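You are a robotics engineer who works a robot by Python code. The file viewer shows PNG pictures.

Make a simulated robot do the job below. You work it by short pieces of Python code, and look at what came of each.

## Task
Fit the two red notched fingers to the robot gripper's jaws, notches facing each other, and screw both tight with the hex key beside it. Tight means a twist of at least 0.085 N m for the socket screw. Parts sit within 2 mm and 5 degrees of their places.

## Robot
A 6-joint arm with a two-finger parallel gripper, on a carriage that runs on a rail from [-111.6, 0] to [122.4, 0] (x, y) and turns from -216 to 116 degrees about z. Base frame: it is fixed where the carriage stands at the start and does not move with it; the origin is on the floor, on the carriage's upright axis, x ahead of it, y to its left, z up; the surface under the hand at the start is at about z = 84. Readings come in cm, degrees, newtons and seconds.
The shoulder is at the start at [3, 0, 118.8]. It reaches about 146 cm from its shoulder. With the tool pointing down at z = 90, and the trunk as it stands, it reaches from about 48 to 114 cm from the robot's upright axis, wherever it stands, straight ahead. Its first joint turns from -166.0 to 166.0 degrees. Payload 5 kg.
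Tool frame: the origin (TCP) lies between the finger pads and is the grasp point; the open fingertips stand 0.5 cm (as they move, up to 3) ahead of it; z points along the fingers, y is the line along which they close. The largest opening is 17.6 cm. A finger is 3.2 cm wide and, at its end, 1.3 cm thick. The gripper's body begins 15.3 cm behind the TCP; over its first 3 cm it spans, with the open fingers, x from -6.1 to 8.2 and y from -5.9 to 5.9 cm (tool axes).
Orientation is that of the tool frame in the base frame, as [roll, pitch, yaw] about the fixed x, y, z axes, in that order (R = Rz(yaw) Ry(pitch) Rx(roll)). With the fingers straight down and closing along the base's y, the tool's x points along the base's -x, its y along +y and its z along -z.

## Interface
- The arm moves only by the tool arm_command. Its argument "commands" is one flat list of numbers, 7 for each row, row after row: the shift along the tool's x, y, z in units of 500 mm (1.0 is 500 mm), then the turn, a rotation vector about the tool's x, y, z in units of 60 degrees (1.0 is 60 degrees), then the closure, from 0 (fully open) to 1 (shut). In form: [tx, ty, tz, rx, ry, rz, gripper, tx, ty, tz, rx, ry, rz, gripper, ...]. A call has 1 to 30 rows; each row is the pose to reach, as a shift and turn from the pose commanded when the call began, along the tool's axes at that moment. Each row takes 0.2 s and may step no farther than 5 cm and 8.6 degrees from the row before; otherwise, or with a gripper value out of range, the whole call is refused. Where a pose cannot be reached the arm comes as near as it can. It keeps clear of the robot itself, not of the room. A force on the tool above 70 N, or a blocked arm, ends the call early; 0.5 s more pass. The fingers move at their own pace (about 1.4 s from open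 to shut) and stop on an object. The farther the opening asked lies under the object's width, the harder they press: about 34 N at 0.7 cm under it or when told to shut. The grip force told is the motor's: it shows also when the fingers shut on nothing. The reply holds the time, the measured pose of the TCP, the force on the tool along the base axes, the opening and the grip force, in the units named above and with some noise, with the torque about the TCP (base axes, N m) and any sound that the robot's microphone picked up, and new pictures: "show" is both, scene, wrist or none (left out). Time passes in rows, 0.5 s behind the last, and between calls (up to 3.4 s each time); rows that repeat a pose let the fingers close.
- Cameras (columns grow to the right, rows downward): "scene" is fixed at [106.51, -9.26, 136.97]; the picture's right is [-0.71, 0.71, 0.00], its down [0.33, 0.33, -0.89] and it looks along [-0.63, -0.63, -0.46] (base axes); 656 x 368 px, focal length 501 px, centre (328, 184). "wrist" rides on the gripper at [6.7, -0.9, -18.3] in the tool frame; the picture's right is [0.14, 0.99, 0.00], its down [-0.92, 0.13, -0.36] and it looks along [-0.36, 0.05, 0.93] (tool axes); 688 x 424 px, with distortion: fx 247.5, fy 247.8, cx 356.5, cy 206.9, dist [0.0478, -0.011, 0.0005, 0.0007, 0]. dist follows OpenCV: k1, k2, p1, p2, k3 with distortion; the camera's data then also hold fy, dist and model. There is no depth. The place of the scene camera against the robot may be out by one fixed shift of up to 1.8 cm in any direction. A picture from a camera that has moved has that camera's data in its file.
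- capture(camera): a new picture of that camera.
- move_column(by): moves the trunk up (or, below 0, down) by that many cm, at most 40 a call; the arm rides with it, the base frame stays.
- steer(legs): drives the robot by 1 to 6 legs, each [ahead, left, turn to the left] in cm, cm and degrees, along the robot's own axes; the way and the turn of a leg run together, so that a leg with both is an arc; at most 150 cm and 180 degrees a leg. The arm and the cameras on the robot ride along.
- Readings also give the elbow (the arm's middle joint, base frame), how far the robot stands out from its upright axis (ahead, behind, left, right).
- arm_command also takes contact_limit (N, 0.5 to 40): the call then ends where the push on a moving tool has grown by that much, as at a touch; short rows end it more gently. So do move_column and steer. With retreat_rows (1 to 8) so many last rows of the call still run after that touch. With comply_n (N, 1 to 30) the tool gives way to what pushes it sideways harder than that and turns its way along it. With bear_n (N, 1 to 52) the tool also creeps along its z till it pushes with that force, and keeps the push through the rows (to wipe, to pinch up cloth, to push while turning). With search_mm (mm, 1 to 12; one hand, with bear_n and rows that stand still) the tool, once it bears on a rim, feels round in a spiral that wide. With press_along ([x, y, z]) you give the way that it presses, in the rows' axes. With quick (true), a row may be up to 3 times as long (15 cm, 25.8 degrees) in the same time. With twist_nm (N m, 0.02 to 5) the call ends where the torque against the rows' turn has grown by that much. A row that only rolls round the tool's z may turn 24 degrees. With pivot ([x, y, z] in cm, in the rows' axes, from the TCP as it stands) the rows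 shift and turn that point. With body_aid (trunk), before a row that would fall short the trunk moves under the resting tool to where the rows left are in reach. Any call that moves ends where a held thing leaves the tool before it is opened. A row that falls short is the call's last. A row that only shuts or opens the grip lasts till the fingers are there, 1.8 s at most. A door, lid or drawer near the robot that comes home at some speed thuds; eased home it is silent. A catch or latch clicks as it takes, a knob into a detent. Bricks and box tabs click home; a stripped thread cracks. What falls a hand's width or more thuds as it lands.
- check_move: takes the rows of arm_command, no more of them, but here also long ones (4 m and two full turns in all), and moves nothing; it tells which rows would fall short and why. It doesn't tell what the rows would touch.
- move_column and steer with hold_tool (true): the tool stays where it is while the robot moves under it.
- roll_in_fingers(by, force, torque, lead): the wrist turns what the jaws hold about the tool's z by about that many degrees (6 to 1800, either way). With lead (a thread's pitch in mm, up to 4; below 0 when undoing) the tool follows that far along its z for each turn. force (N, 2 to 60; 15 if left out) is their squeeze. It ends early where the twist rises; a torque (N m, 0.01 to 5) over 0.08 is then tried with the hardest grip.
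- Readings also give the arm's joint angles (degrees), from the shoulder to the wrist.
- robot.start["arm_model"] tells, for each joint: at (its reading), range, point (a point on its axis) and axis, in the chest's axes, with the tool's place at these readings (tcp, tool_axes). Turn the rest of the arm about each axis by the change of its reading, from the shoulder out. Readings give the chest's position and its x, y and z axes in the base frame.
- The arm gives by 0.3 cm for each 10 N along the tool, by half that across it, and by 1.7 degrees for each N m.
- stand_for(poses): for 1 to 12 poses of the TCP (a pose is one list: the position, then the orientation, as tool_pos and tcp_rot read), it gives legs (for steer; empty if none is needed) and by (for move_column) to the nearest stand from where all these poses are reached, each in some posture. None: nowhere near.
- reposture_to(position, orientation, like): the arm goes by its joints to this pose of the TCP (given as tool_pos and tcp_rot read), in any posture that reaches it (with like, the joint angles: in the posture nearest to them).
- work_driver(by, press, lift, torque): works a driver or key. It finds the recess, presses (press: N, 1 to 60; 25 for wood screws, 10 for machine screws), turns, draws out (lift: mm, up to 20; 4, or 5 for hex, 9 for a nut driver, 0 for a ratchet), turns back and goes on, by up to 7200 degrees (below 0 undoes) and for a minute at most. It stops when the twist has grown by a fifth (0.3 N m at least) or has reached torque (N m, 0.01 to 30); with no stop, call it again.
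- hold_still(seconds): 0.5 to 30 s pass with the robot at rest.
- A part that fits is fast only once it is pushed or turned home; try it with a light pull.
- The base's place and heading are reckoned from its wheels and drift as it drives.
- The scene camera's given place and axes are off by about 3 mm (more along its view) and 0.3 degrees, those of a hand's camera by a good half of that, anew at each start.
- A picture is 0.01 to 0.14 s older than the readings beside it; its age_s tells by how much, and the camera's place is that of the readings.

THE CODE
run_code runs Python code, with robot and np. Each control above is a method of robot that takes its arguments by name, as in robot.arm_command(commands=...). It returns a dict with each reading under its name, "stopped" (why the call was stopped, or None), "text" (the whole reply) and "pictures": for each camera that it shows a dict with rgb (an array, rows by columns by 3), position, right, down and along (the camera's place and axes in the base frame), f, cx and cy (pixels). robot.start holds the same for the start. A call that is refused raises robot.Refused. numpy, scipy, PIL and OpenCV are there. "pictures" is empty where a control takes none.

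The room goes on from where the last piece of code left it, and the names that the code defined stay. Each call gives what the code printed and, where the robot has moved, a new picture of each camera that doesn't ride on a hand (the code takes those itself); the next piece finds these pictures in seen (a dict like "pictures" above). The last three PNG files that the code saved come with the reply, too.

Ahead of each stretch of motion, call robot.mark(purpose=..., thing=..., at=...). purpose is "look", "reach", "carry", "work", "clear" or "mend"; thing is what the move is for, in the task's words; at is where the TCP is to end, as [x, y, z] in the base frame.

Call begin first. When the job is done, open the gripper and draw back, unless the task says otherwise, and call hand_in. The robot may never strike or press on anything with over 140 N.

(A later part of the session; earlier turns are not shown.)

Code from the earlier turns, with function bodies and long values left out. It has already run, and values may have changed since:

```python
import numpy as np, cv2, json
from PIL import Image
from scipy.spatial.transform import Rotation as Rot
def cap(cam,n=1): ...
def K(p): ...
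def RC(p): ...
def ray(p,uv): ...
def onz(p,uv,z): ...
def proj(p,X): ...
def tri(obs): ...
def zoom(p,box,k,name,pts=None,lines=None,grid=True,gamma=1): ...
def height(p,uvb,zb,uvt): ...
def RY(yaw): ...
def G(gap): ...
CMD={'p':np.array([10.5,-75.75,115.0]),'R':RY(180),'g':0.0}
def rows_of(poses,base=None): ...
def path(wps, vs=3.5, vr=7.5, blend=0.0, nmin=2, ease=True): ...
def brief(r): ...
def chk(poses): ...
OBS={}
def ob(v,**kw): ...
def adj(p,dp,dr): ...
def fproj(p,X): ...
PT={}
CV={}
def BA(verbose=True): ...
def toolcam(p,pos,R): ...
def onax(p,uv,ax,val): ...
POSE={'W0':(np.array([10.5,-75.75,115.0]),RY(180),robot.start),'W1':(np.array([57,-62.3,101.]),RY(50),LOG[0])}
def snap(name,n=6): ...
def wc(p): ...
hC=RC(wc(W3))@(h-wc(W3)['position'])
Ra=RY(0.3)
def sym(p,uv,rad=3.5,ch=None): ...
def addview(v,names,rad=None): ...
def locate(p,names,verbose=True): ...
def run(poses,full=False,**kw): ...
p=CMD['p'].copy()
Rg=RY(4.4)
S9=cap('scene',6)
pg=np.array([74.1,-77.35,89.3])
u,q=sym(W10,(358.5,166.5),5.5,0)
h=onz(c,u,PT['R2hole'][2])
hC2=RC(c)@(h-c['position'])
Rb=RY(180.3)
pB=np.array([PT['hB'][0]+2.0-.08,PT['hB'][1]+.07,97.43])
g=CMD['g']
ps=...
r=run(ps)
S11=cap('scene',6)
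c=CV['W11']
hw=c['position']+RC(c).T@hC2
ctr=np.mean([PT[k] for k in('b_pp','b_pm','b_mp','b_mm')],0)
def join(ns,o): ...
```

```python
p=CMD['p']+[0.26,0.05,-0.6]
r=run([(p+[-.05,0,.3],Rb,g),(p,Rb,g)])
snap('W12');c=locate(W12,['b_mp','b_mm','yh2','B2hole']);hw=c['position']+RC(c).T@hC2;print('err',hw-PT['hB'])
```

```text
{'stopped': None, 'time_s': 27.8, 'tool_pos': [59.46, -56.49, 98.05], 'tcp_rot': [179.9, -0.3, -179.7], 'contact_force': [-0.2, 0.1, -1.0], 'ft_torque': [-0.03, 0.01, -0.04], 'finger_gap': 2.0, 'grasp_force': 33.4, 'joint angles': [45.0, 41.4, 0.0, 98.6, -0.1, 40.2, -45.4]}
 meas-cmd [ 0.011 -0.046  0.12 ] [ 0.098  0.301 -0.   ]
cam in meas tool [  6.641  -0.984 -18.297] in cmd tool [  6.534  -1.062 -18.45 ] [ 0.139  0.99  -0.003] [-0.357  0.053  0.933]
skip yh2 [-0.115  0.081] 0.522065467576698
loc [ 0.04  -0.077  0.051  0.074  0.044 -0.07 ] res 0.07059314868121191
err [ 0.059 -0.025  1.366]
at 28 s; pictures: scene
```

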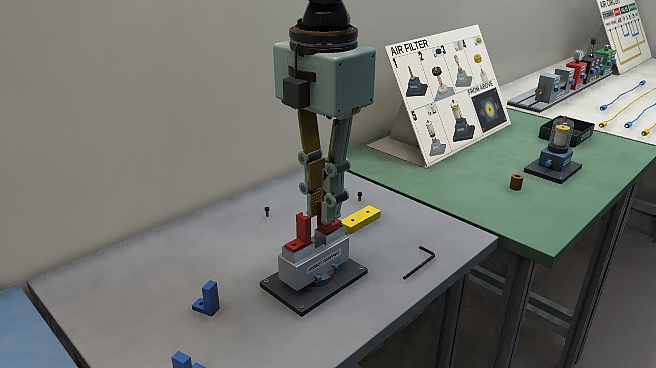

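```python
p0=CMD['p'].copy()
r=run([(p0+[-.08,.06,-d],Rb,g) for d in(.25,.45,.6,.72,.84,.96,1.05)],contact_limit=5)
snap('W13');c=locate(W13,['b_mp','b_mm','yh2','B2hole']);hw=c['position']+RC(c).T@hC2;print('err',hw-PT['hB'])
zoom(W13,(330,135,390,215),12,'a.png')
```

```text
time_s: 29.2
tool_pos: [59.35, -56.49, 97.6]
tcp_rot: [179.9, -0.2, -179.7]
contact_force: [-0.3, -0.2, -0.2]
ft_torque: [-0.02, -0.02, 0.0]
finger_gap: 2.0
grasp_force: 34.0
joint angles: [45.0, 41.7, 0.0, 98.9, 0.0, 39.5, -45.4]
joints allow a turn about the tool's z of: [210.0, -120.0]
stopped in row 4: the force on the tool changed by as much as was asked; the commanded pose now lies on the row's line, as far along as the tool got
 meas-cmd [-0.019 -0.106  0.   ] [ 0.099  0.201 -0.   ]
cam in meas tool [  6.499  -1.035 -18.169] in cmd tool [  6.455  -1.172 -18.19 ] [ 0.141  0.99  -0.001] [-0.357  0.052  0.933]
skip yh2 [-1.252  0.808] 0.5087192453250375
loc [ 0.127 -0.104 -0.013  0.011  0.029  0.035] res 0.10124117877785466
err [ 0.012 -0.021  0.824]
at 29 s; pictures: scene, a.png
```

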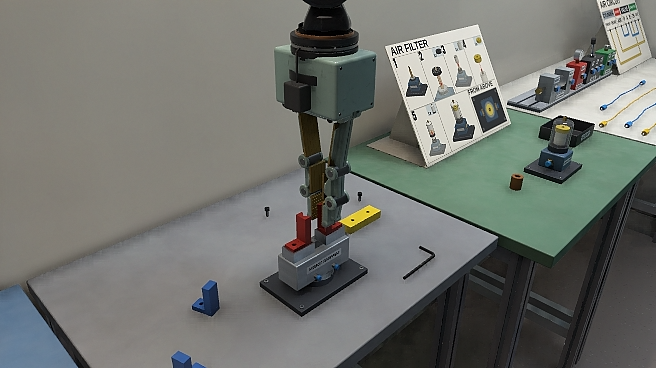

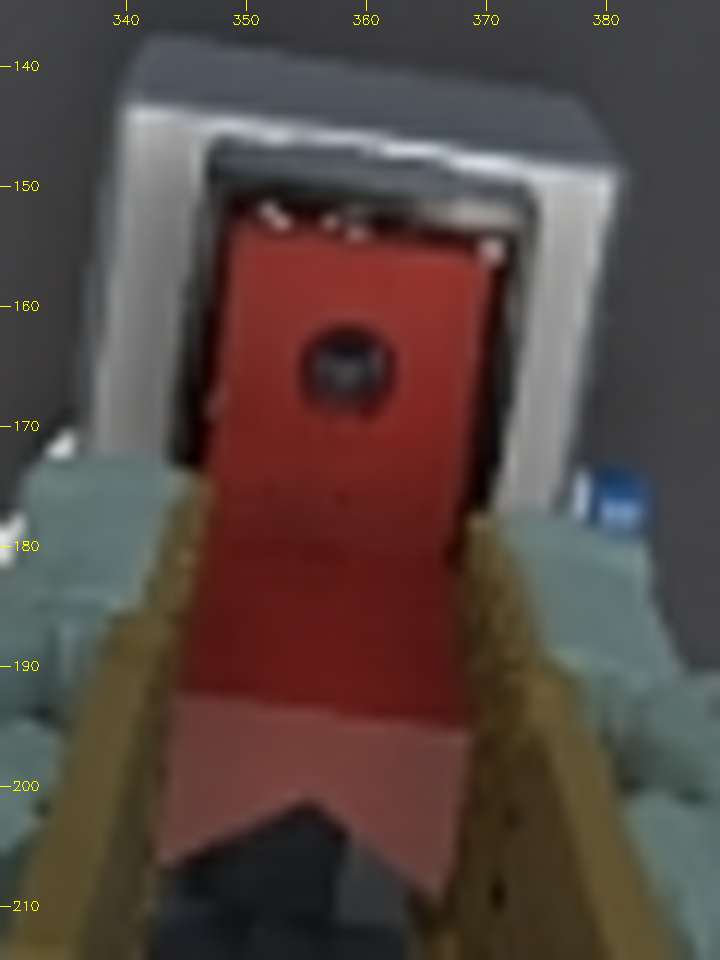

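```python
p=CMD['p'].copy()
robot.mark(purpose='clear',thing='second red notched finger',at=list(map(float,p+[0,0,4])))
r=run([(p,Rb,G(3.6))]+[(p+[0,0,d],Rb,G(3.6)) for d in(.8,2.4,4)])
snap('W14')
Rs=RY(180.3);s1=PT['s1head'];print(s1)
pg=np.array([s1[0]+1.0,s1[1]+.1,88.3])
robot.mark(purpose='reach',thing='first socket screw',at=list(map(float,pg)))
r=run(path([((54,-59,101.8),Rs,G(3.2)),(pg+[1,0.5,6],Rs,G(2.3)),(pg+[0,0,1.8],Rs,G(2.3))],blend=1.2))
snap('W15');zoom(W15,(315,150,405,290),8,'a.png',gamma=.7);zoom(W14,(305,110,415,250),8,'b.png');zoom(W15,(0,0,688,424),2,'w.png')
S15=cap('scene',6)
```

```text
{'stopped': None, 'time_s': 30.7, 'tool_pos': [59.4, -56.48, 101.63], 'tcp_rot': [180.0, -0.1, -179.7], 'contact_force': [1.1, -0.3, -0.5], 'ft_torque': [0.03, 0.09, 0.05], 'finger_gap': 3.62, 'grasp_force': 0.1, 'joint angles': [45.1, 39.1, 0.0, 98.0, 0.0, 42.8, -45.5]}
 meas-cmd [ 0.031 -0.096  0.03 ] [-0.001  0.1    0.   ]
cam in meas tool [  6.707  -1.055 -18.108] in cmd tool [  6.645  -1.151 -18.15 ] [ 0.141  0.99  -0.   ] [-0.358  0.051  0.932]
[ 36.648 -68.989  85.767]
{'stopped': None, 'time_s': 33.3, 'tool_pos': [37.59, -69.01, 90.0], 'tcp_rot': [-180.0, -0.1, -179.5], 'contact_force': [0.6, 0.3, -0.4], 'ft_torque': [-0.01, -0.02, -0.02], 'finger_gap': 2.28, 'grasp_force': 0.0, 'joint angles': [63.4, 45.1, 0.0, 104.1, 0.0, 30.7, -63.8]}
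 meas-cmd [-0.058 -0.121 -0.1  ] [-0.001  0.1    0.2  ]
cam in meas tool [  6.561  -0.973 -18.219] in cmd tool [  6.584  -1.117 -18.13 ] [0.142 0.99  0.001] [-0.359  0.05   0.932]
at 33 s; pictures: scene, a.png, b.png, w.png
```

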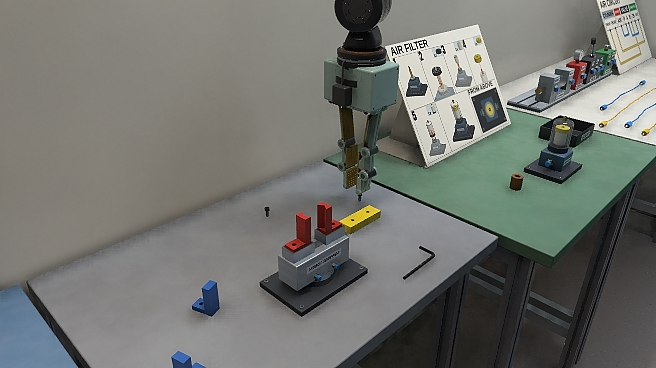

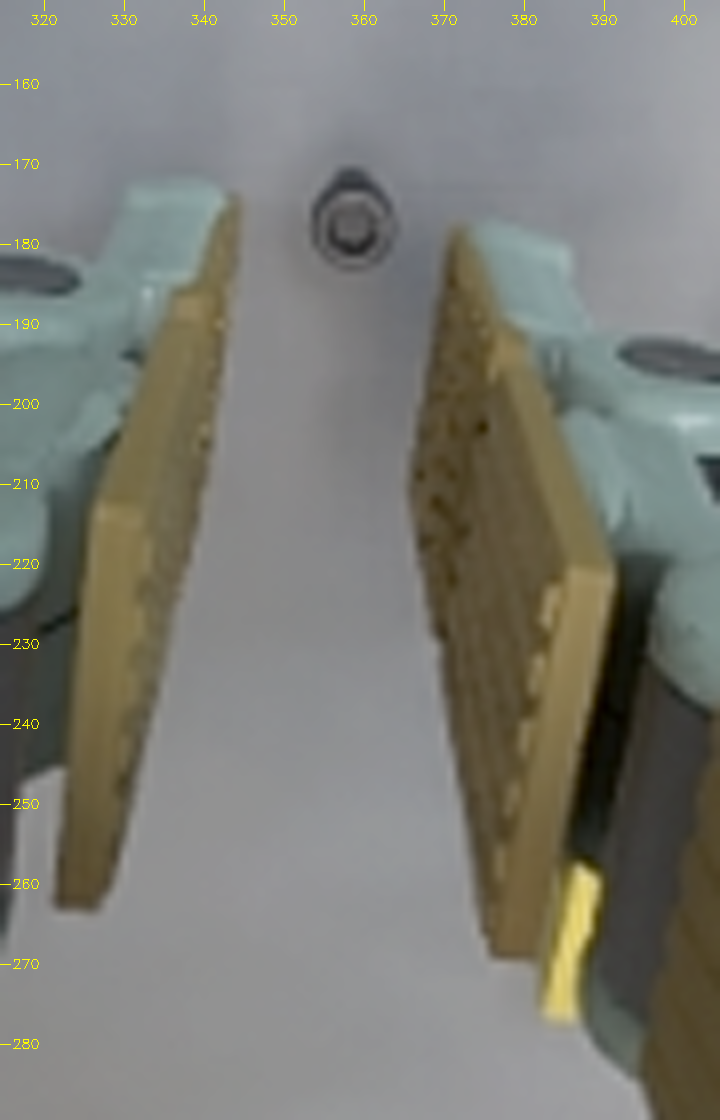

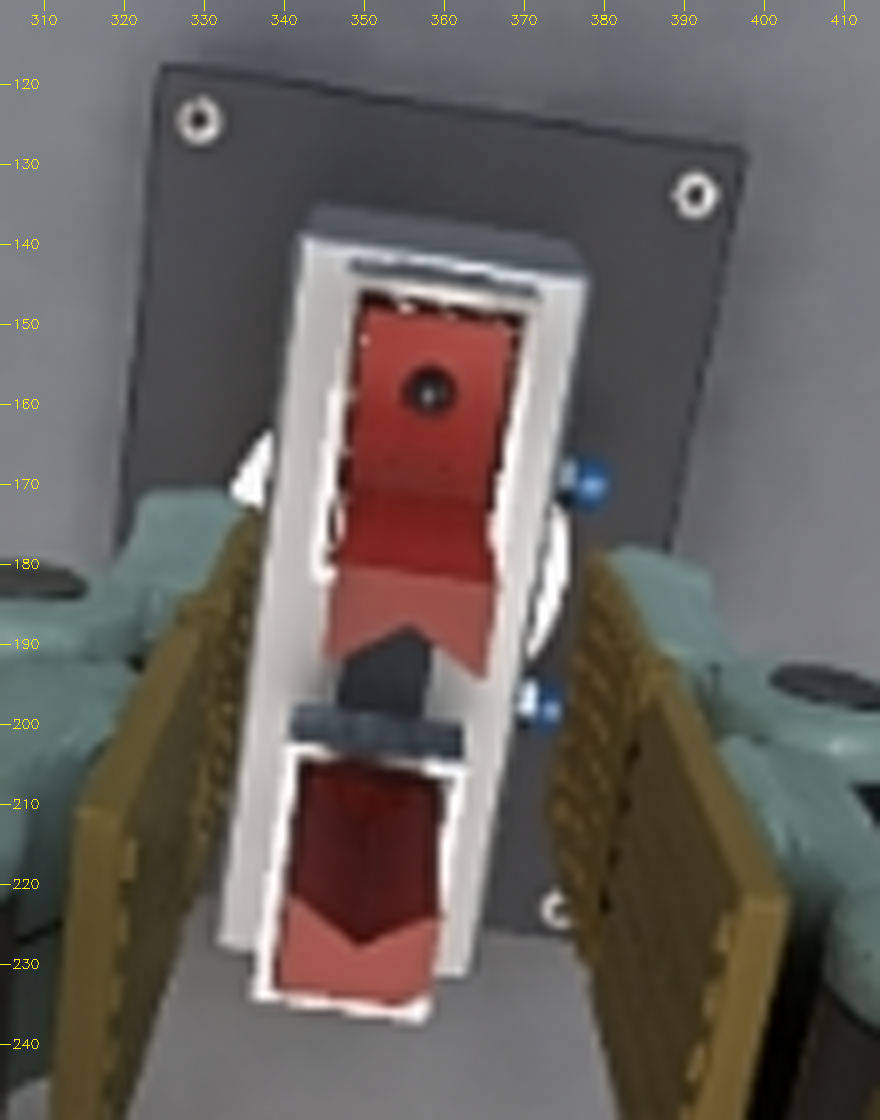

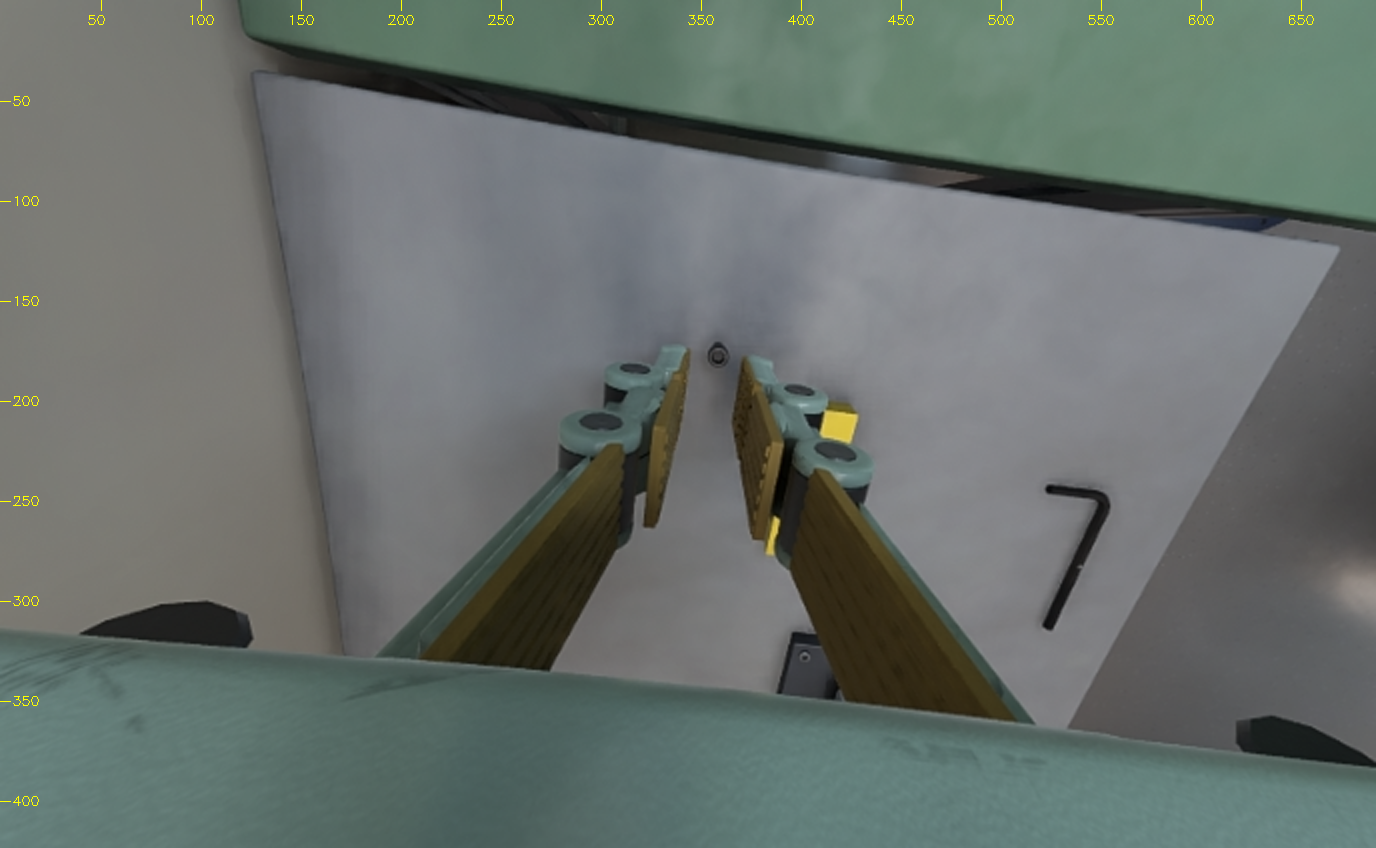

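```python
addview('W14',['b_mp','b_mm','yh2','B2hole']);addview('W15',['b_mm'])
ob('W14',RBhole=sym(W14,(358.3,158.3),4.5,0)[0]);addview('W13',['b_mp','b_mm','B2hole']);ob('W13',RBhole=(358.45,165.5))
ob('W15',s1head=(358.6,178.2));ob('W9',s2head=(327,319.8),s2foot=(328.5,309));ob('W11',s2head=(177.9,100),s2foot=(188.5,101.2))
zoom(S15,(300,180,380,240),14,'a.png')
ob('S',RBhole=sym(S15,(333,223),2.5,0)[0]);print(OBS['RBhole'])
BA(['hA','hB','RAhole','RBhole','s1head','s1foot','s2head','s2foot','yh1','yh2'])
# camera in tool frame, averaged
ts=[toolcam(globals()[v],POSE[v][2]['tool_pos'],Rot.from_euler('xyz',POSE[v][2]['tcp_rot'],degrees=True)) for v in POSE]
TC=dict(ts[0])
for k in('position','right','down','along'):TC[k]=np.mean([t[k] for t in ts],0)
print(TC['position'],RC(TC));TC=wc(TC);print(TC['position'])
for z in(2.8,3.0,3.2):
    print(z,[onax(TC,uv,2,z) for uv in[(332,171.7),(383.5,179),(328.7,205),(377.4,211),(344.6,173.7),(370.7,177.5)]])
print('held holes',TC['position']+RC(TC).T@hC,TC['position']+RC(TC).T@hC2)
def totool(c,X): return TC['position']+RC(TC).T@(RC(c)@(np.array(X)-c['position']))
def fromtool(c,x): return c['position']+RC(c).T@(RC(TC)@(np.array(x)-TC['position']))
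c=CV['W15'];print('screw head in tool',totool(c,PT['s1head']),'tcp',fromtool(c,[0,0,0]))
zoom(S15,(335,165,385,210),20,'b.png',pts=fproj(CV['S'],[fromtool(c,[x,y,3.0]) for x in(-1.55,1.55) for y in(-1.14,1.14)]),gamma=.7)
```

```text
b_mp [392.182 133.676] [391.472 133.909] 0.148
b_mm [330.157 124.369] [329.386 124.516] 0.314
yh2 [318.43   34.125] [317.749  34.108] 0.408
B2hole [353.63  309.257] [353.03  309.103] 0.12
b_mm [402.521 328.346] [401.992 328.497] 0.604
b_mp [396.888 135.309] [395.735 136.321] 0.102
b_mm [327.005 124.851] [325.756 125.77 ] 0.181
B2hole [353.529 326.955] [352.796 327.58 ] 0.127
{'W14': array([358.114, 158.771]), 'W13': array([358.45, 165.5 ]), 'S': array([332.457, 223.432])}
cost 37.6004617313753 wrist [ 0.069 -0.123 -0.079 -0.024  0.028 -0.051] +- [0.044 0.071 0.148 0.075 0.069 0.067] scene [ 0.128  1.364  0.4   -0.074  0.123 -0.462]
yh1 [ 40.956 -63.105  85.44 ] +- [0.046 0.036 0.171] maxres 0.09
yh2 [ 45.341 -63.099  85.42 ] +- [0.042 0.034 0.171] maxres 0.13
s1foot [ 36.732 -68.915  83.935] +- [0.101 0.089 0.196] maxres 0.02
s1head [ 36.701 -68.962  85.778] +- [0.059 0.051 0.193] maxres 0.17
s2foot [ 54.553 -77.575  83.904] +- [0.052 0.054 0.179] maxres 0.33
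s2head [ 54.511 -77.574  85.796] +- [0.051 0.052 0.176] maxres 0.2
hA [ 65.768 -56.531  91.981] +- [0.04  0.037 0.17 ] maxres 0.13
hB [ 57.379 -56.563  91.982] +- [0.051 0.036 0.187] maxres 0.21
RAhole [ 65.785 -56.578  92.726] +- [0.028 0.028 0.164] maxres 0.08
RBhole [ 57.404 -56.591  92.74 ] +- [0.027 0.025 0.168] maxres 0.06
[  6.728  -0.928 -18.222] [[ 0.139  0.99  -0.001]
 [-0.923  0.129 -0.363]
 [-0.359  0.051  0.932]]
[  6.88   -0.879 -18.251]
2.8 [array([ 1.688, -2.269,  2.8  ]), array([1.672, 2.253, 2.8  ]), array([-1.414, -2.247,  2.8  ]), array([-1.377,  2.24 ,  2.8  ]), array([ 1.667, -1.17 ,  2.8  ]), array([1.649, 1.125, 2.8  ])]
3.0 [array([ 1.639, -2.282,  3.   ]), array([1.622, 2.283, 3.   ]), array([-1.493, -2.26 ,  3.   ]), array([-1.455,  2.27 ,  3.   ]), array([ 1.617, -1.173,  3.   ]), array([1.599, 1.144, 3.   ])]
3.2 [array([ 1.59 , -2.296,  3.2  ]), array([1.573, 2.313, 3.2  ]), array([-1.572, -2.273,  3.2  ]), array([-1.534,  2.3  ,  3.2  ]), array([ 1.568, -1.176,  3.2  ]), array([1.55 , 1.163, 3.2  ])]
held holes [2.051 0.008 4.728] [ 2.125 -0.014  4.74 ]
screw head in tool [1.077 0.149 4.226] tcp [ 37.781 -69.094  90.003]
at 33 s; pictures: a.png, b.png
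```

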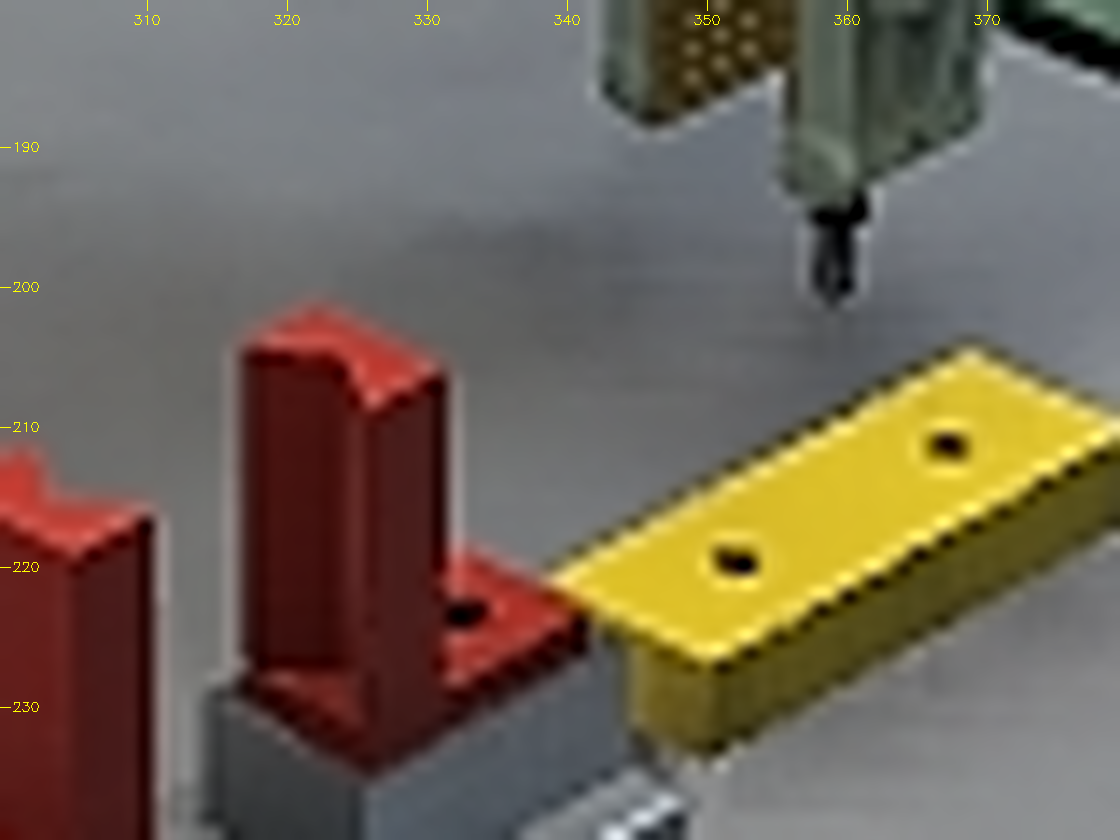

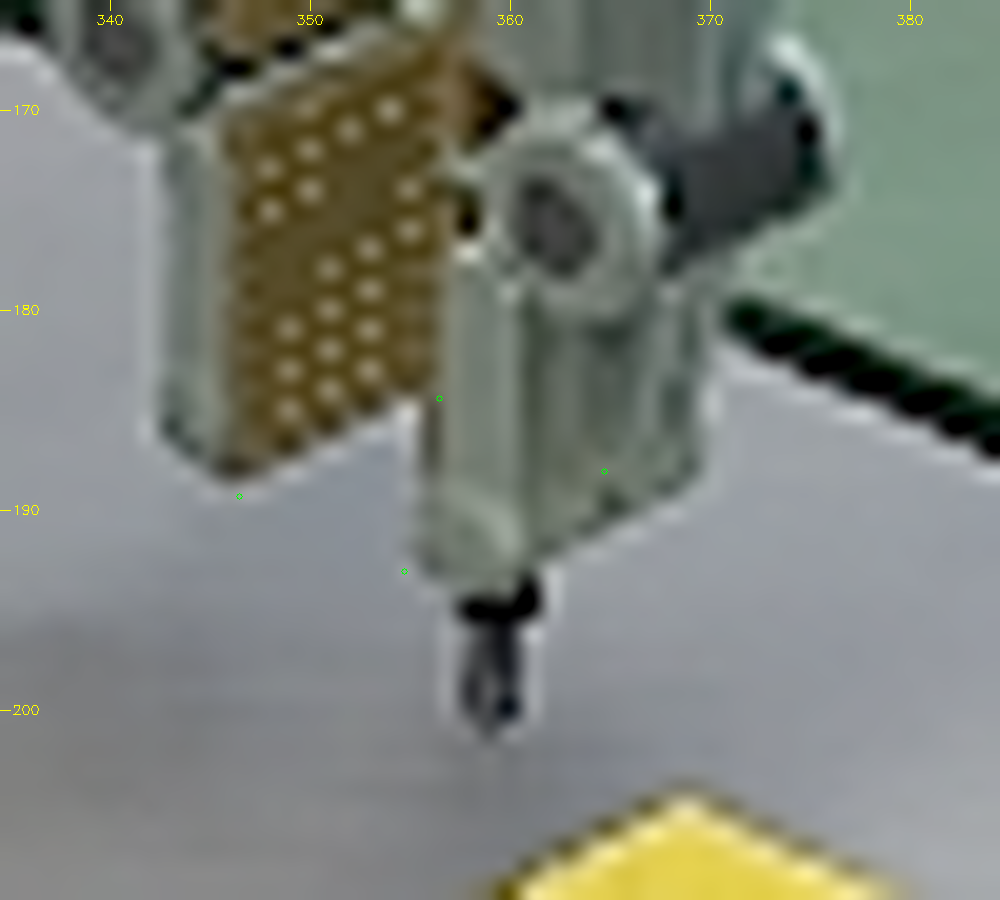

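```python
pg=CMD['p']+[-.07,.15,-1.95]
r=run(path([(pg,Rs,G(2.3))],vs=1.5))
snap('W16');u,q=sym(W16,(357,184),5.5);print(u,q)
c=wc(W16);print(totool(c,onz(c,u,85.79)))
zoom(W16,(335,160,385,210),16,'a.png',gamma=.7,pts=[u])
```

```text
{'stopped': None, 'time_s': 34.4, 'tool_pos': [37.58, -68.72, 88.05], 'tcp_rot': [-180.0, -0.2, -179.5], 'contact_force': [0.3, -0.6, 0.6], 'ft_torque': [0.0, 0.05, -0.03], 'finger_gap': 2.28, 'grasp_force': 0.0, 'joint angles': [63.2, 46.5, 0.0, 104.5, -0.2, 29.0, -63.5]}
 meas-cmd [ 0.002  0.019 -0.1  ] [-0.001  0.2    0.2  ]
cam in meas tool [  6.553  -1.003 -18.187] in cmd tool [  6.484  -1.008 -18.11 ] [0.141 0.99  0.002] [-0.357  0.049  0.933]
[358.788 185.348] 0.7260875275482978
[0.967 0.169 2.233]
at 34 s; pictures: scene, a.png
```

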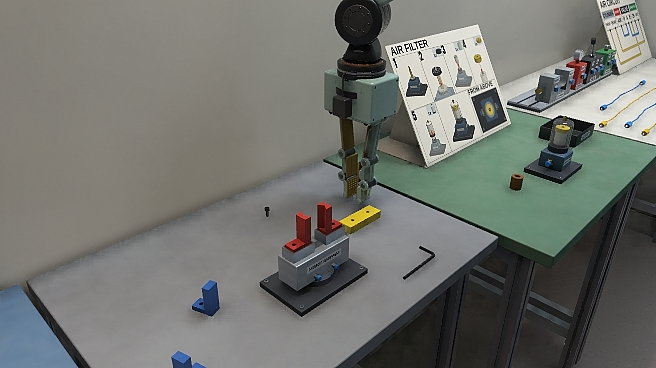

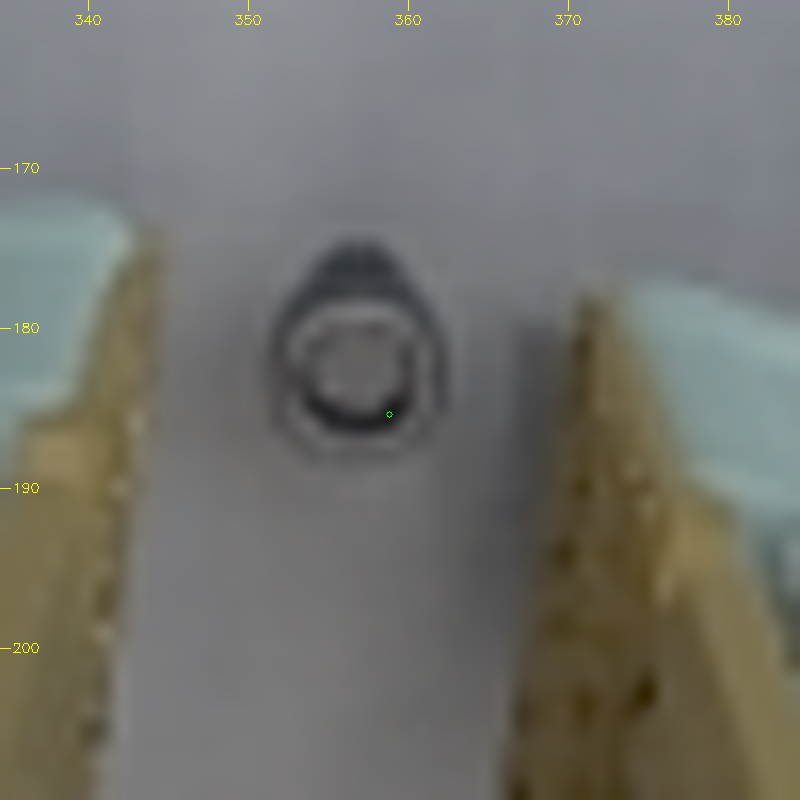

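```python
print(totool(c,onz(c,(356.9,183.2),85.79)))
r=run([(pg,Rs,G(0.2))]*2)
snap('W17');zoom(W17,(335,160,385,210),16,'a.png',gamma=.7)
```

```text
[ 1.132 -0.018  2.234]
{'stopped': None, 'time_s': 35.3, 'tool_pos': [37.56, -68.72, 88.06], 'tcp_rot': [-180.0, -0.2, -179.5], 'contact_force': [-0.1, -0.8, 0.3], 'ft_torque': [-0.01, -0.04, -0.01], 'finger_gap': 0.96, 'grasp_force': 34.0, 'joint angles': [63.2, 46.4, 0.0, 104.5, -0.2, 29.0, -63.5]}
 meas-cmd [-0.018  0.019 -0.09 ] [-0.001  0.2    0.2  ]
cam in meas tool [  6.543  -1.003 -18.187] in cmd tool [  6.494  -1.007 -18.12 ] [0.141 0.99  0.002] [-0.357  0.049  0.933]
at 35 s; pictures: scene, a.png
```

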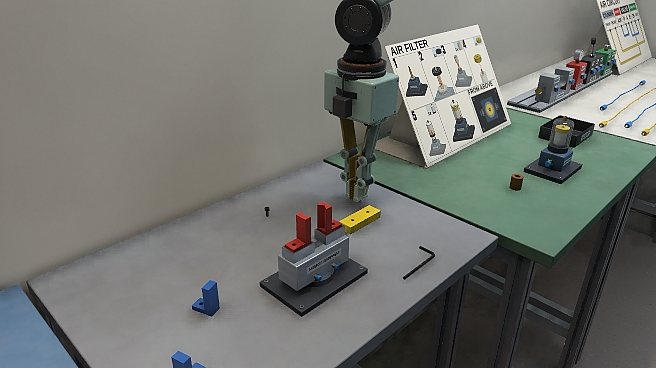

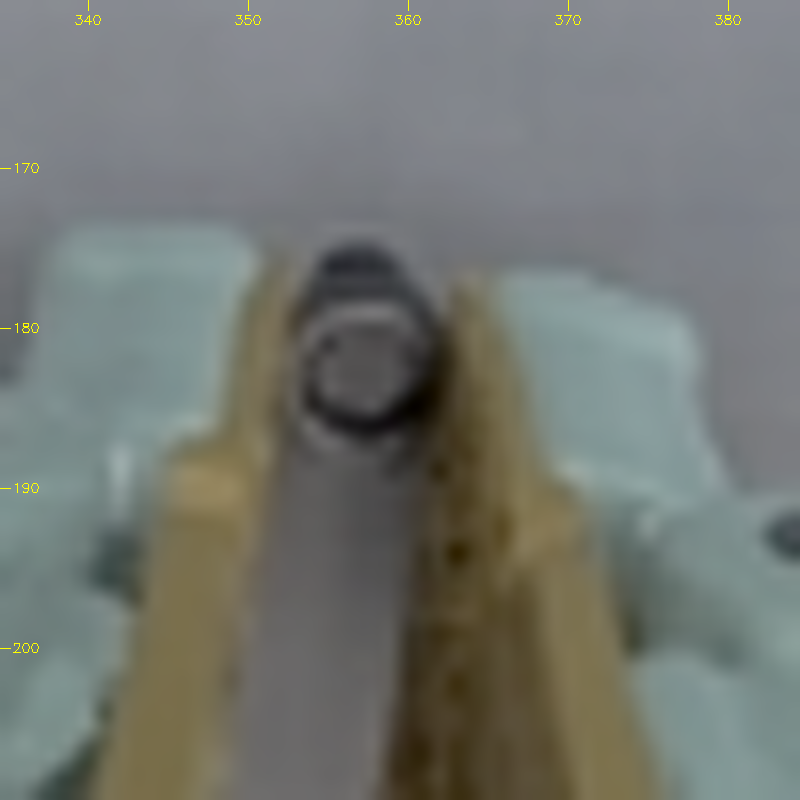

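```python
tipT=np.array([1.12,0.0,4.18]);g=CMD['g']
aim=np.array([65.78,-56.55,92.73])
pS=aim-Rs.apply(tipT)-[.1,-.13,0]
robot.mark(purpose='carry',thing='first socket screw',at=list(map(float,pS+[0,0,-.8])))
ps=path([(pg+[0,0,3],Rs,g),((52,-65,100.5),Rs,g),(pS+[-1.5,-3,5.5],Rs,g),(pS+[0,0,3.8],Rs,g),(pS+[0,0,.75],Rs,g)],vs=3,blend=0.7)
print([np.round(p[0],1) for p in ps])
r=run(ps)
snap('W18');zoom(W18,(0,0,688,424),2,'w.png');zoom(W18,(330,145,390,205),16,'a.png',gamma=.7);S18=cap('scene',6);zoom(S18,(265,205,325,265),16,'b.png',gamma=.7)
```

```text
[array([ 37.6, -68.7,  89.1]), array([ 38.1, -68.6,  90.9]), array([ 40.1, -68.1,  92.8]), array([ 42.5, -67.5,  94.4]), array([ 45. , -66.8,  95.9]), array([ 47.4, -66.2,  97.5]), array([ 49.9, -65.6,  99.1]), array([ 52.4, -64.8, 100.4]), array([ 55.1, -63.7, 100.9]), array([ 57.8, -62.6, 101.3]), array([ 60.5, -61.4, 101.7]), array([ 63.3, -60.3, 102.1]), array([ 65.5, -58.7, 101.9]), array([ 66.6, -56.9, 100.4]), array([ 66.8, -56.4,  98.6]), array([ 66.8, -56.4,  97.7])]
{'stopped': None, 'time_s': 39.0, 'tool_pos': [66.79, -56.33, 97.37], 'tcp_rot': [-180.0, -0.2, -179.5], 'contact_force': [1.0, -0.4, 0.5], 'ft_torque': [-0.04, -0.01, 0.02], 'finger_gap': 0.96, 'grasp_force': 34.5, 'joint angles': [41.4, 45.1, 0.0, 90.9, -0.2, 44.0, -41.7]}
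 meas-cmd [-0.01   0.084 -0.29 ] [-0.001  0.2    0.2  ]
cam in meas tool [  6.612  -1.023 -18.127] in cmd tool [  6.555  -0.962 -17.86 ] [0.141 0.99  0.003] [-0.358  0.048  0.932]
at 39 s; pictures: scene, w.png, a.png, b.png
```

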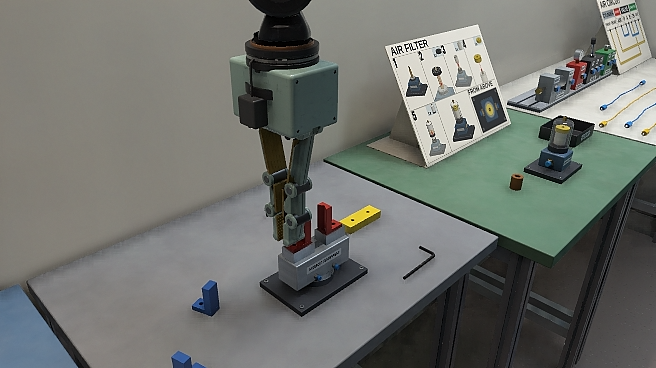

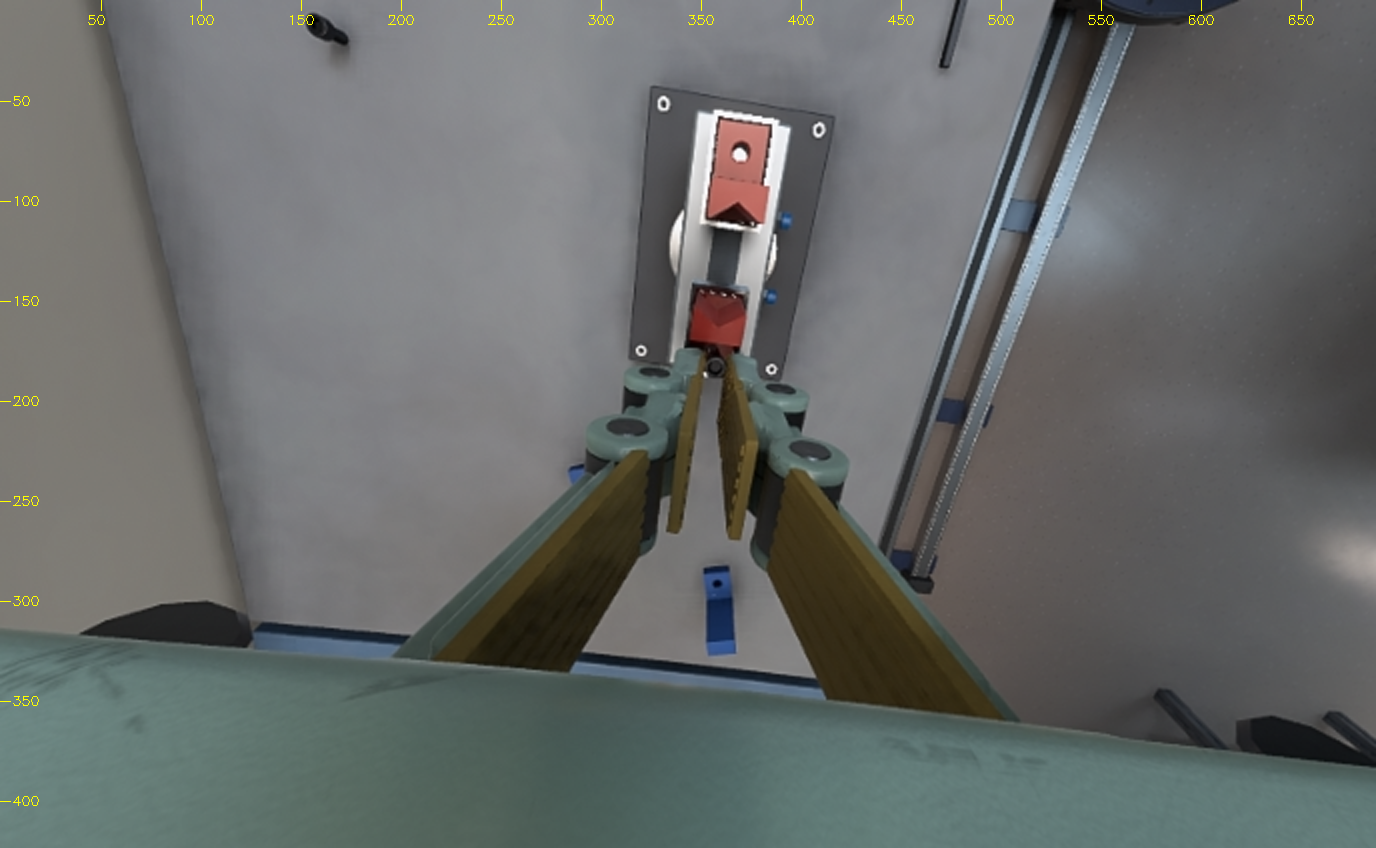

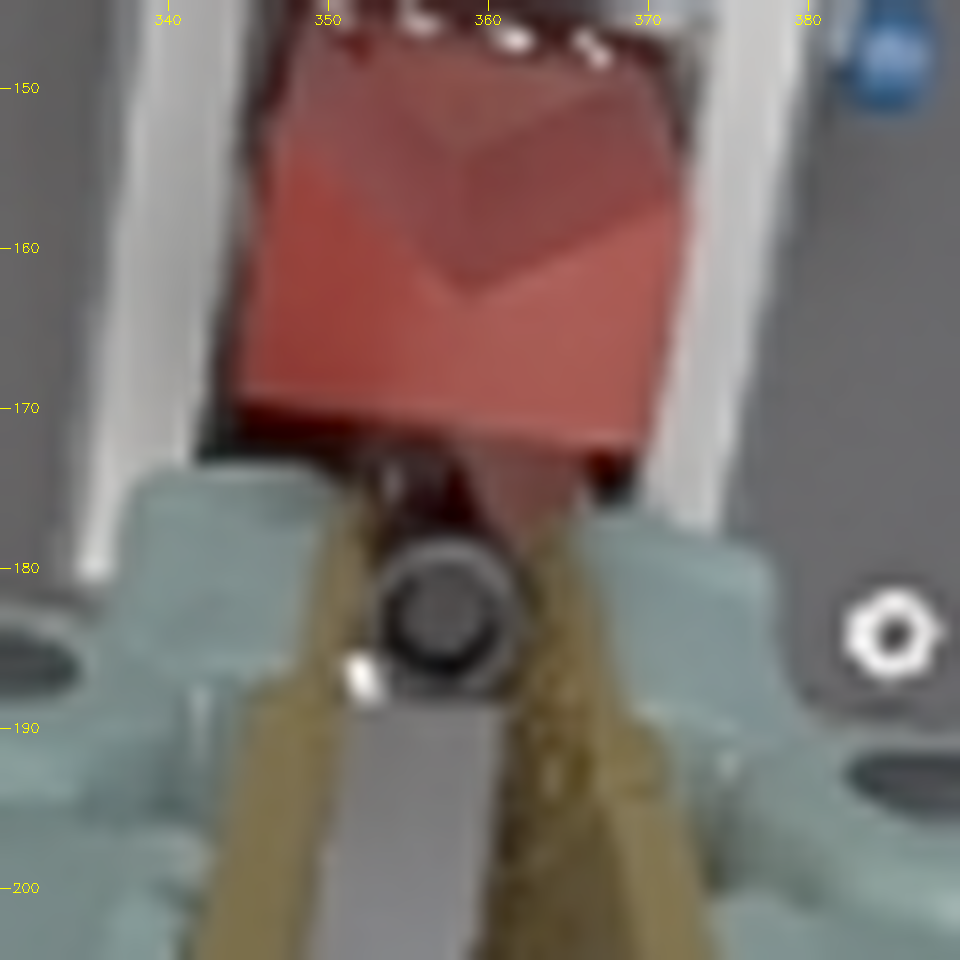

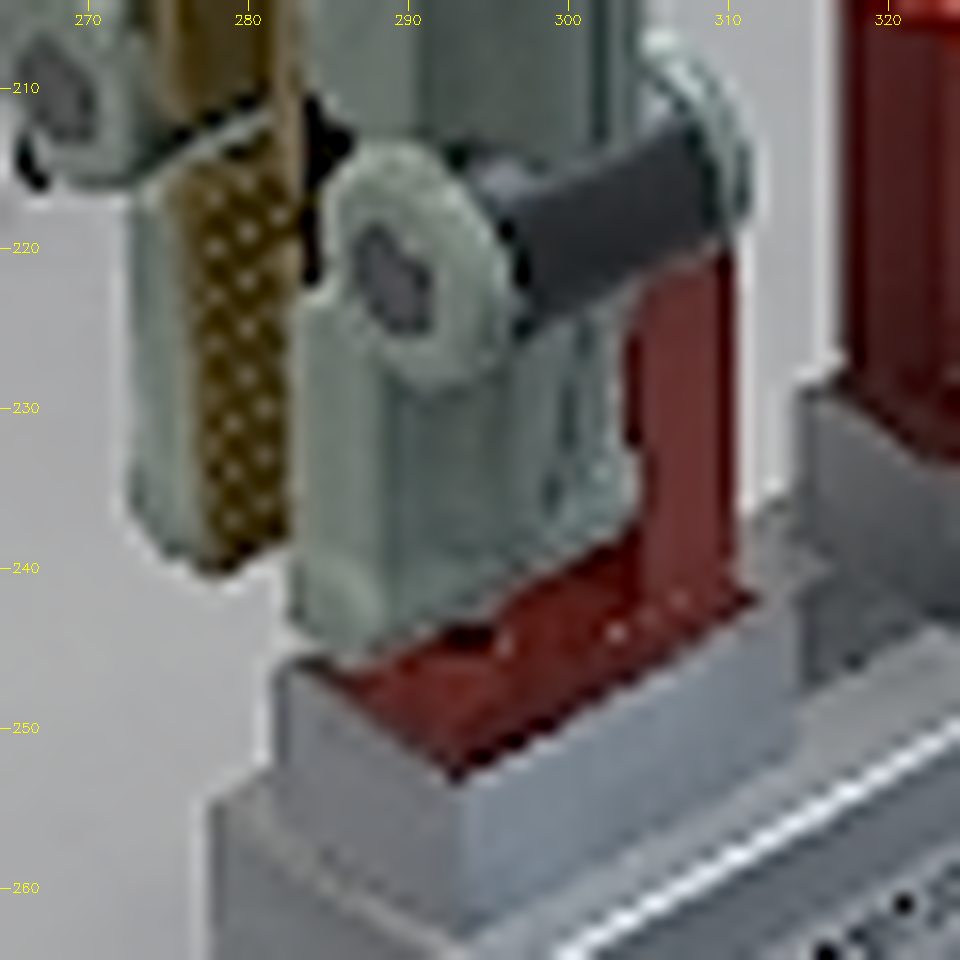

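```python
BOLTS=['b_mp','b_mm','b_pp','b_pm']
addview('W18',BOLTS+['B2hole'])
BA(['hA','hB','RAhole','RBhole'])
c=CV['W18'];t=fromtool(c,tipT);print(t,t-PT['RAhole'],t-PT['hA'],'axis',fromtool(c,[0,0,1])-fromtool(c,[0,0,0]))
```

```text
b_mp [410.795  64.461] [409.001  64.518] 0.048
b_mm [332.632  51.51 ] [331.303  51.518] 0.057
b_pp [386.815 184.541] [385.367 184.211] 0.159
b_pm [321.305 175.289] [320.119 174.832] 0.057
B2hole [359.537 291.829] [358.193 291.468] 0.084
cost 44.207674013925576 wrist [ 0.095 -0.102 -0.077 -0.005  0.012 -0.021] +- [0.043 0.07  0.147 0.072 0.067 0.066] scene [ 0.084  1.359  0.436 -0.077  0.149 -0.439]
hA [ 65.768 -56.552  91.982] +- [0.039 0.036 0.169] maxres 0.13
hB [ 57.38  -56.578  91.984] +- [0.051 0.035 0.186] maxres 0.23
RAhole [ 65.782 -56.598  92.725] +- [0.026 0.027 0.162] maxres 0.08
RBhole [ 57.413 -56.598  92.745] +- [0.026 0.024 0.166] maxres 0.06
[ 65.824 -56.391  93.162] [0.042 0.207 0.436] [0.056 0.161 1.18 ] axis [-0.002 -0.003 -1.   ]
at 39 s; pictures: none, as the robot has not moved
```

```python
p=CMD['p']+[-.05,-.18,-.3]
r=run([(p+[0,0,.1],Rs,g),(p,Rs,g)])
snap('W19');c=locate(W19,BOLTS+['B2hole']);t=fromtool(c,tipT);print(t,t-PT['RAhole'],t-PT['hA'])
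zoom(W19,(340,160,375,195),24,'a.png',gamma=.6)
```

```text
{'stopped': None, 'time_s': 39.8, 'tool_pos': [66.83, -56.68, 97.17], 'tcp_rot': [-180.0, -0.2, -179.5], 'contact_force': [0.2, -0.2, -0.8], 'ft_torque': [0.03, -0.04, 0.03], 'finger_gap': 0.96, 'grasp_force': 33.6, 'joint angles': [41.6, 45.4, 0.0, 90.7, -0.2, 44.0, -41.9]}
 meas-cmd [ 0.08  -0.086 -0.19 ] [-0.001  0.2    0.2  ]
cam in meas tool [  6.573  -1.013 -18.237] in cmd tool [  6.426  -1.122 -18.07 ] [0.141 0.99  0.001] [-0.358  0.05   0.932]
loc [ 0.078 -0.149  0.006  0.053  0.061 -0.04 ] res 0.0826308536956617
[ 65.767 -56.73   92.967] [-0.014 -0.133  0.242] [-0.001 -0.178  0.985]
at 40 s; pictures: scene, a.png
```

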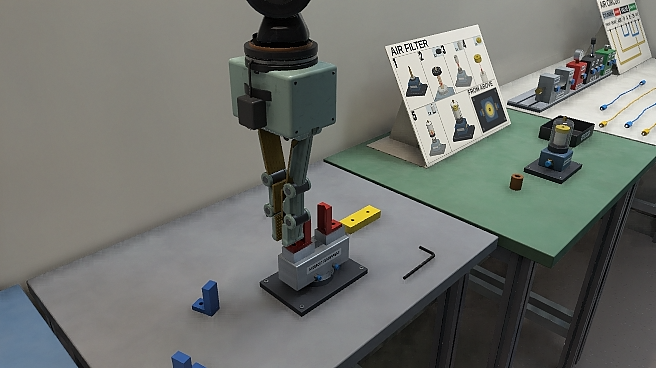

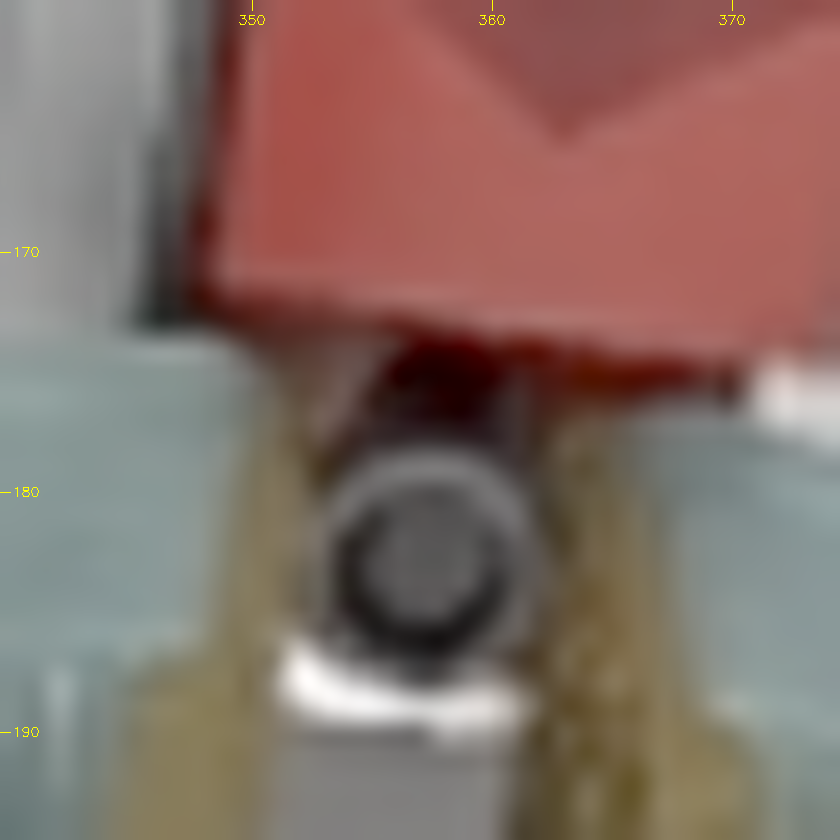

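```python
p=CMD['p']+[0,.14,-.08]
r=run([(p,Rs,g)])
snap('W20');c=locate(W20,BOLTS+['B2hole']);t=fromtool(c,tipT);print(t,t-PT['RAhole'],t-PT['hA'])
```

```text
{'stopped': None, 'time_s': 40.3, 'tool_pos': [66.81, -56.37, 97.08], 'tcp_rot': [-180.0, -0.2, -179.5], 'contact_force': [-0.1, -0.5, -0.3], 'ft_torque': [-0.02, 0.02, 0.01], 'finger_gap': 0.96, 'grasp_force': 33.9, 'joint angles': [41.4, 45.3, 0.0, 91.0, -0.2, 43.7, -41.7]}
 meas-cmd [ 0.06   0.084 -0.2  ] [-0.001  0.2    0.2  ]
cam in meas tool [  6.713  -1.002 -18.217] in cmd tool [  6.585  -0.941 -18.04 ] [0.14  0.99  0.003] [-0.358  0.048  0.932]
loc [ 0.05  -0.013 -0.029 -0.013  0.038 -0.048] res 0.12404136326972548
[ 65.732 -56.477  92.936] [-0.049  0.121  0.21 ] [-0.036  0.075  0.954]
at 40 s; pictures: scene
```

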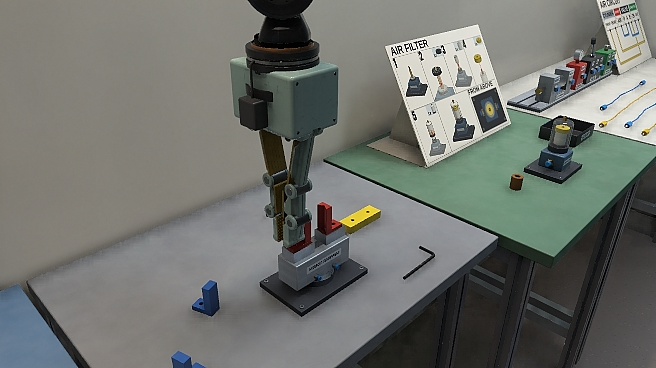

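```python
p0=CMD['p'].copy();d=np.array([.025,-.05,-.15])
r=run([(p0+d*f,Rs,g) for f in(.5,1)])
snap('W21');c=locate(W21,BOLTS+['B2hole']);t=fromtool(c,tipT);print(t,t-PT['RAhole'],t-PT['hA'])
```

```text
{'stopped': None, 'time_s': 40.9, 'tool_pos': [66.8, -56.38, 97.17], 'tcp_rot': [-180.0, -0.2, -179.5], 'contact_force': [0.4, 0.7, -0.4], 'ft_torque': [-0.01, 0.0, 0.01], 'finger_gap': 0.96, 'grasp_force': 34.0, 'joint angles': [41.4, 45.4, 0.0, 90.8, -0.2, 43.8, -41.8]}
 meas-cmd [0.025 0.124 0.04 ] [-0.001  0.2    0.2  ]
cam in meas tool [  6.522  -0.954 -18.097] in cmd tool [  6.43   -0.852 -18.16 ] [0.141 0.99  0.001] [-0.357  0.05   0.933]
loc [-0.093 -0.11  -0.018  0.042 -0.021 -0.015] res 0.06115217024012054
[ 65.82  -56.548  92.857] [0.038 0.05  0.132] [0.052 0.004 0.875]
at 41 s; pictures: scene
```

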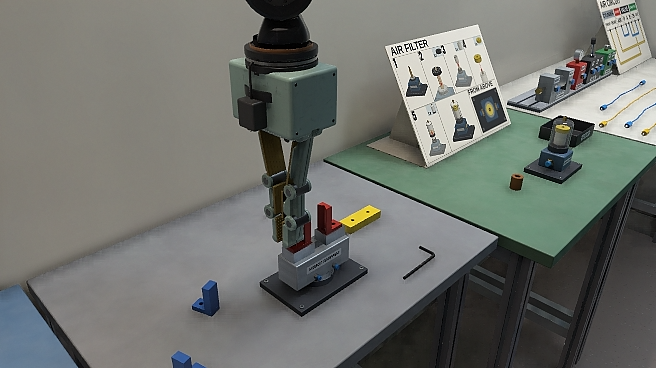

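```python
p0=CMD['p'].copy()
r=run([(p0+[-.02,-.01,-d],Rs,g) for d in np.arange(.15,1.36,.12)],contact_limit=3)
snap('W22');c=locate(W22,BOLTS+['B2hole']);t=fromtool(c,tipT);print(t,t-PT['RAhole'],t-PT['hA'])
zoom(W22,(335,150,380,195),20,'a.png',gamma=.6)
```

```text
time_s: 43.1
tool_pos: [66.72, -56.42, 96.22]
tcp_rot: [179.3, -0.1, -179.7]
contact_force: [0.4, -0.1, -0.2]
ft_torque: [0.0, 0.04, 0.01]
finger_gap: 0.96
grasp_force: 33.7
joint angles: [41.7, 46.1, 0.0, 90.5, 0.5, 44.0, -42.3]
joints allow a turn about the tool's z of: [210.0, -130.0]
stopped in row 8: the force on the tool changed by as much as was asked; the commanded pose now lies on the row's line, as far along as the tool got
 meas-cmd [-0.035  0.094  0.   ] [ 0.699  0.104 -0.001]
cam in meas tool [  6.519  -1.093 -18.263] in cmd tool [  6.521  -1.222 -18.26 ] [ 0.137  0.99  -0.011] [-0.355  0.059  0.933]
loc [ 0.07  -0.014  0.039 -0.028  0.06  -0.048] res 0.07308704261052412
[ 65.73  -56.517  92.022] [-0.052  0.081 -0.703] [-0.038  0.035  0.04 ]
at 43 s; pictures: scene, a.png
```

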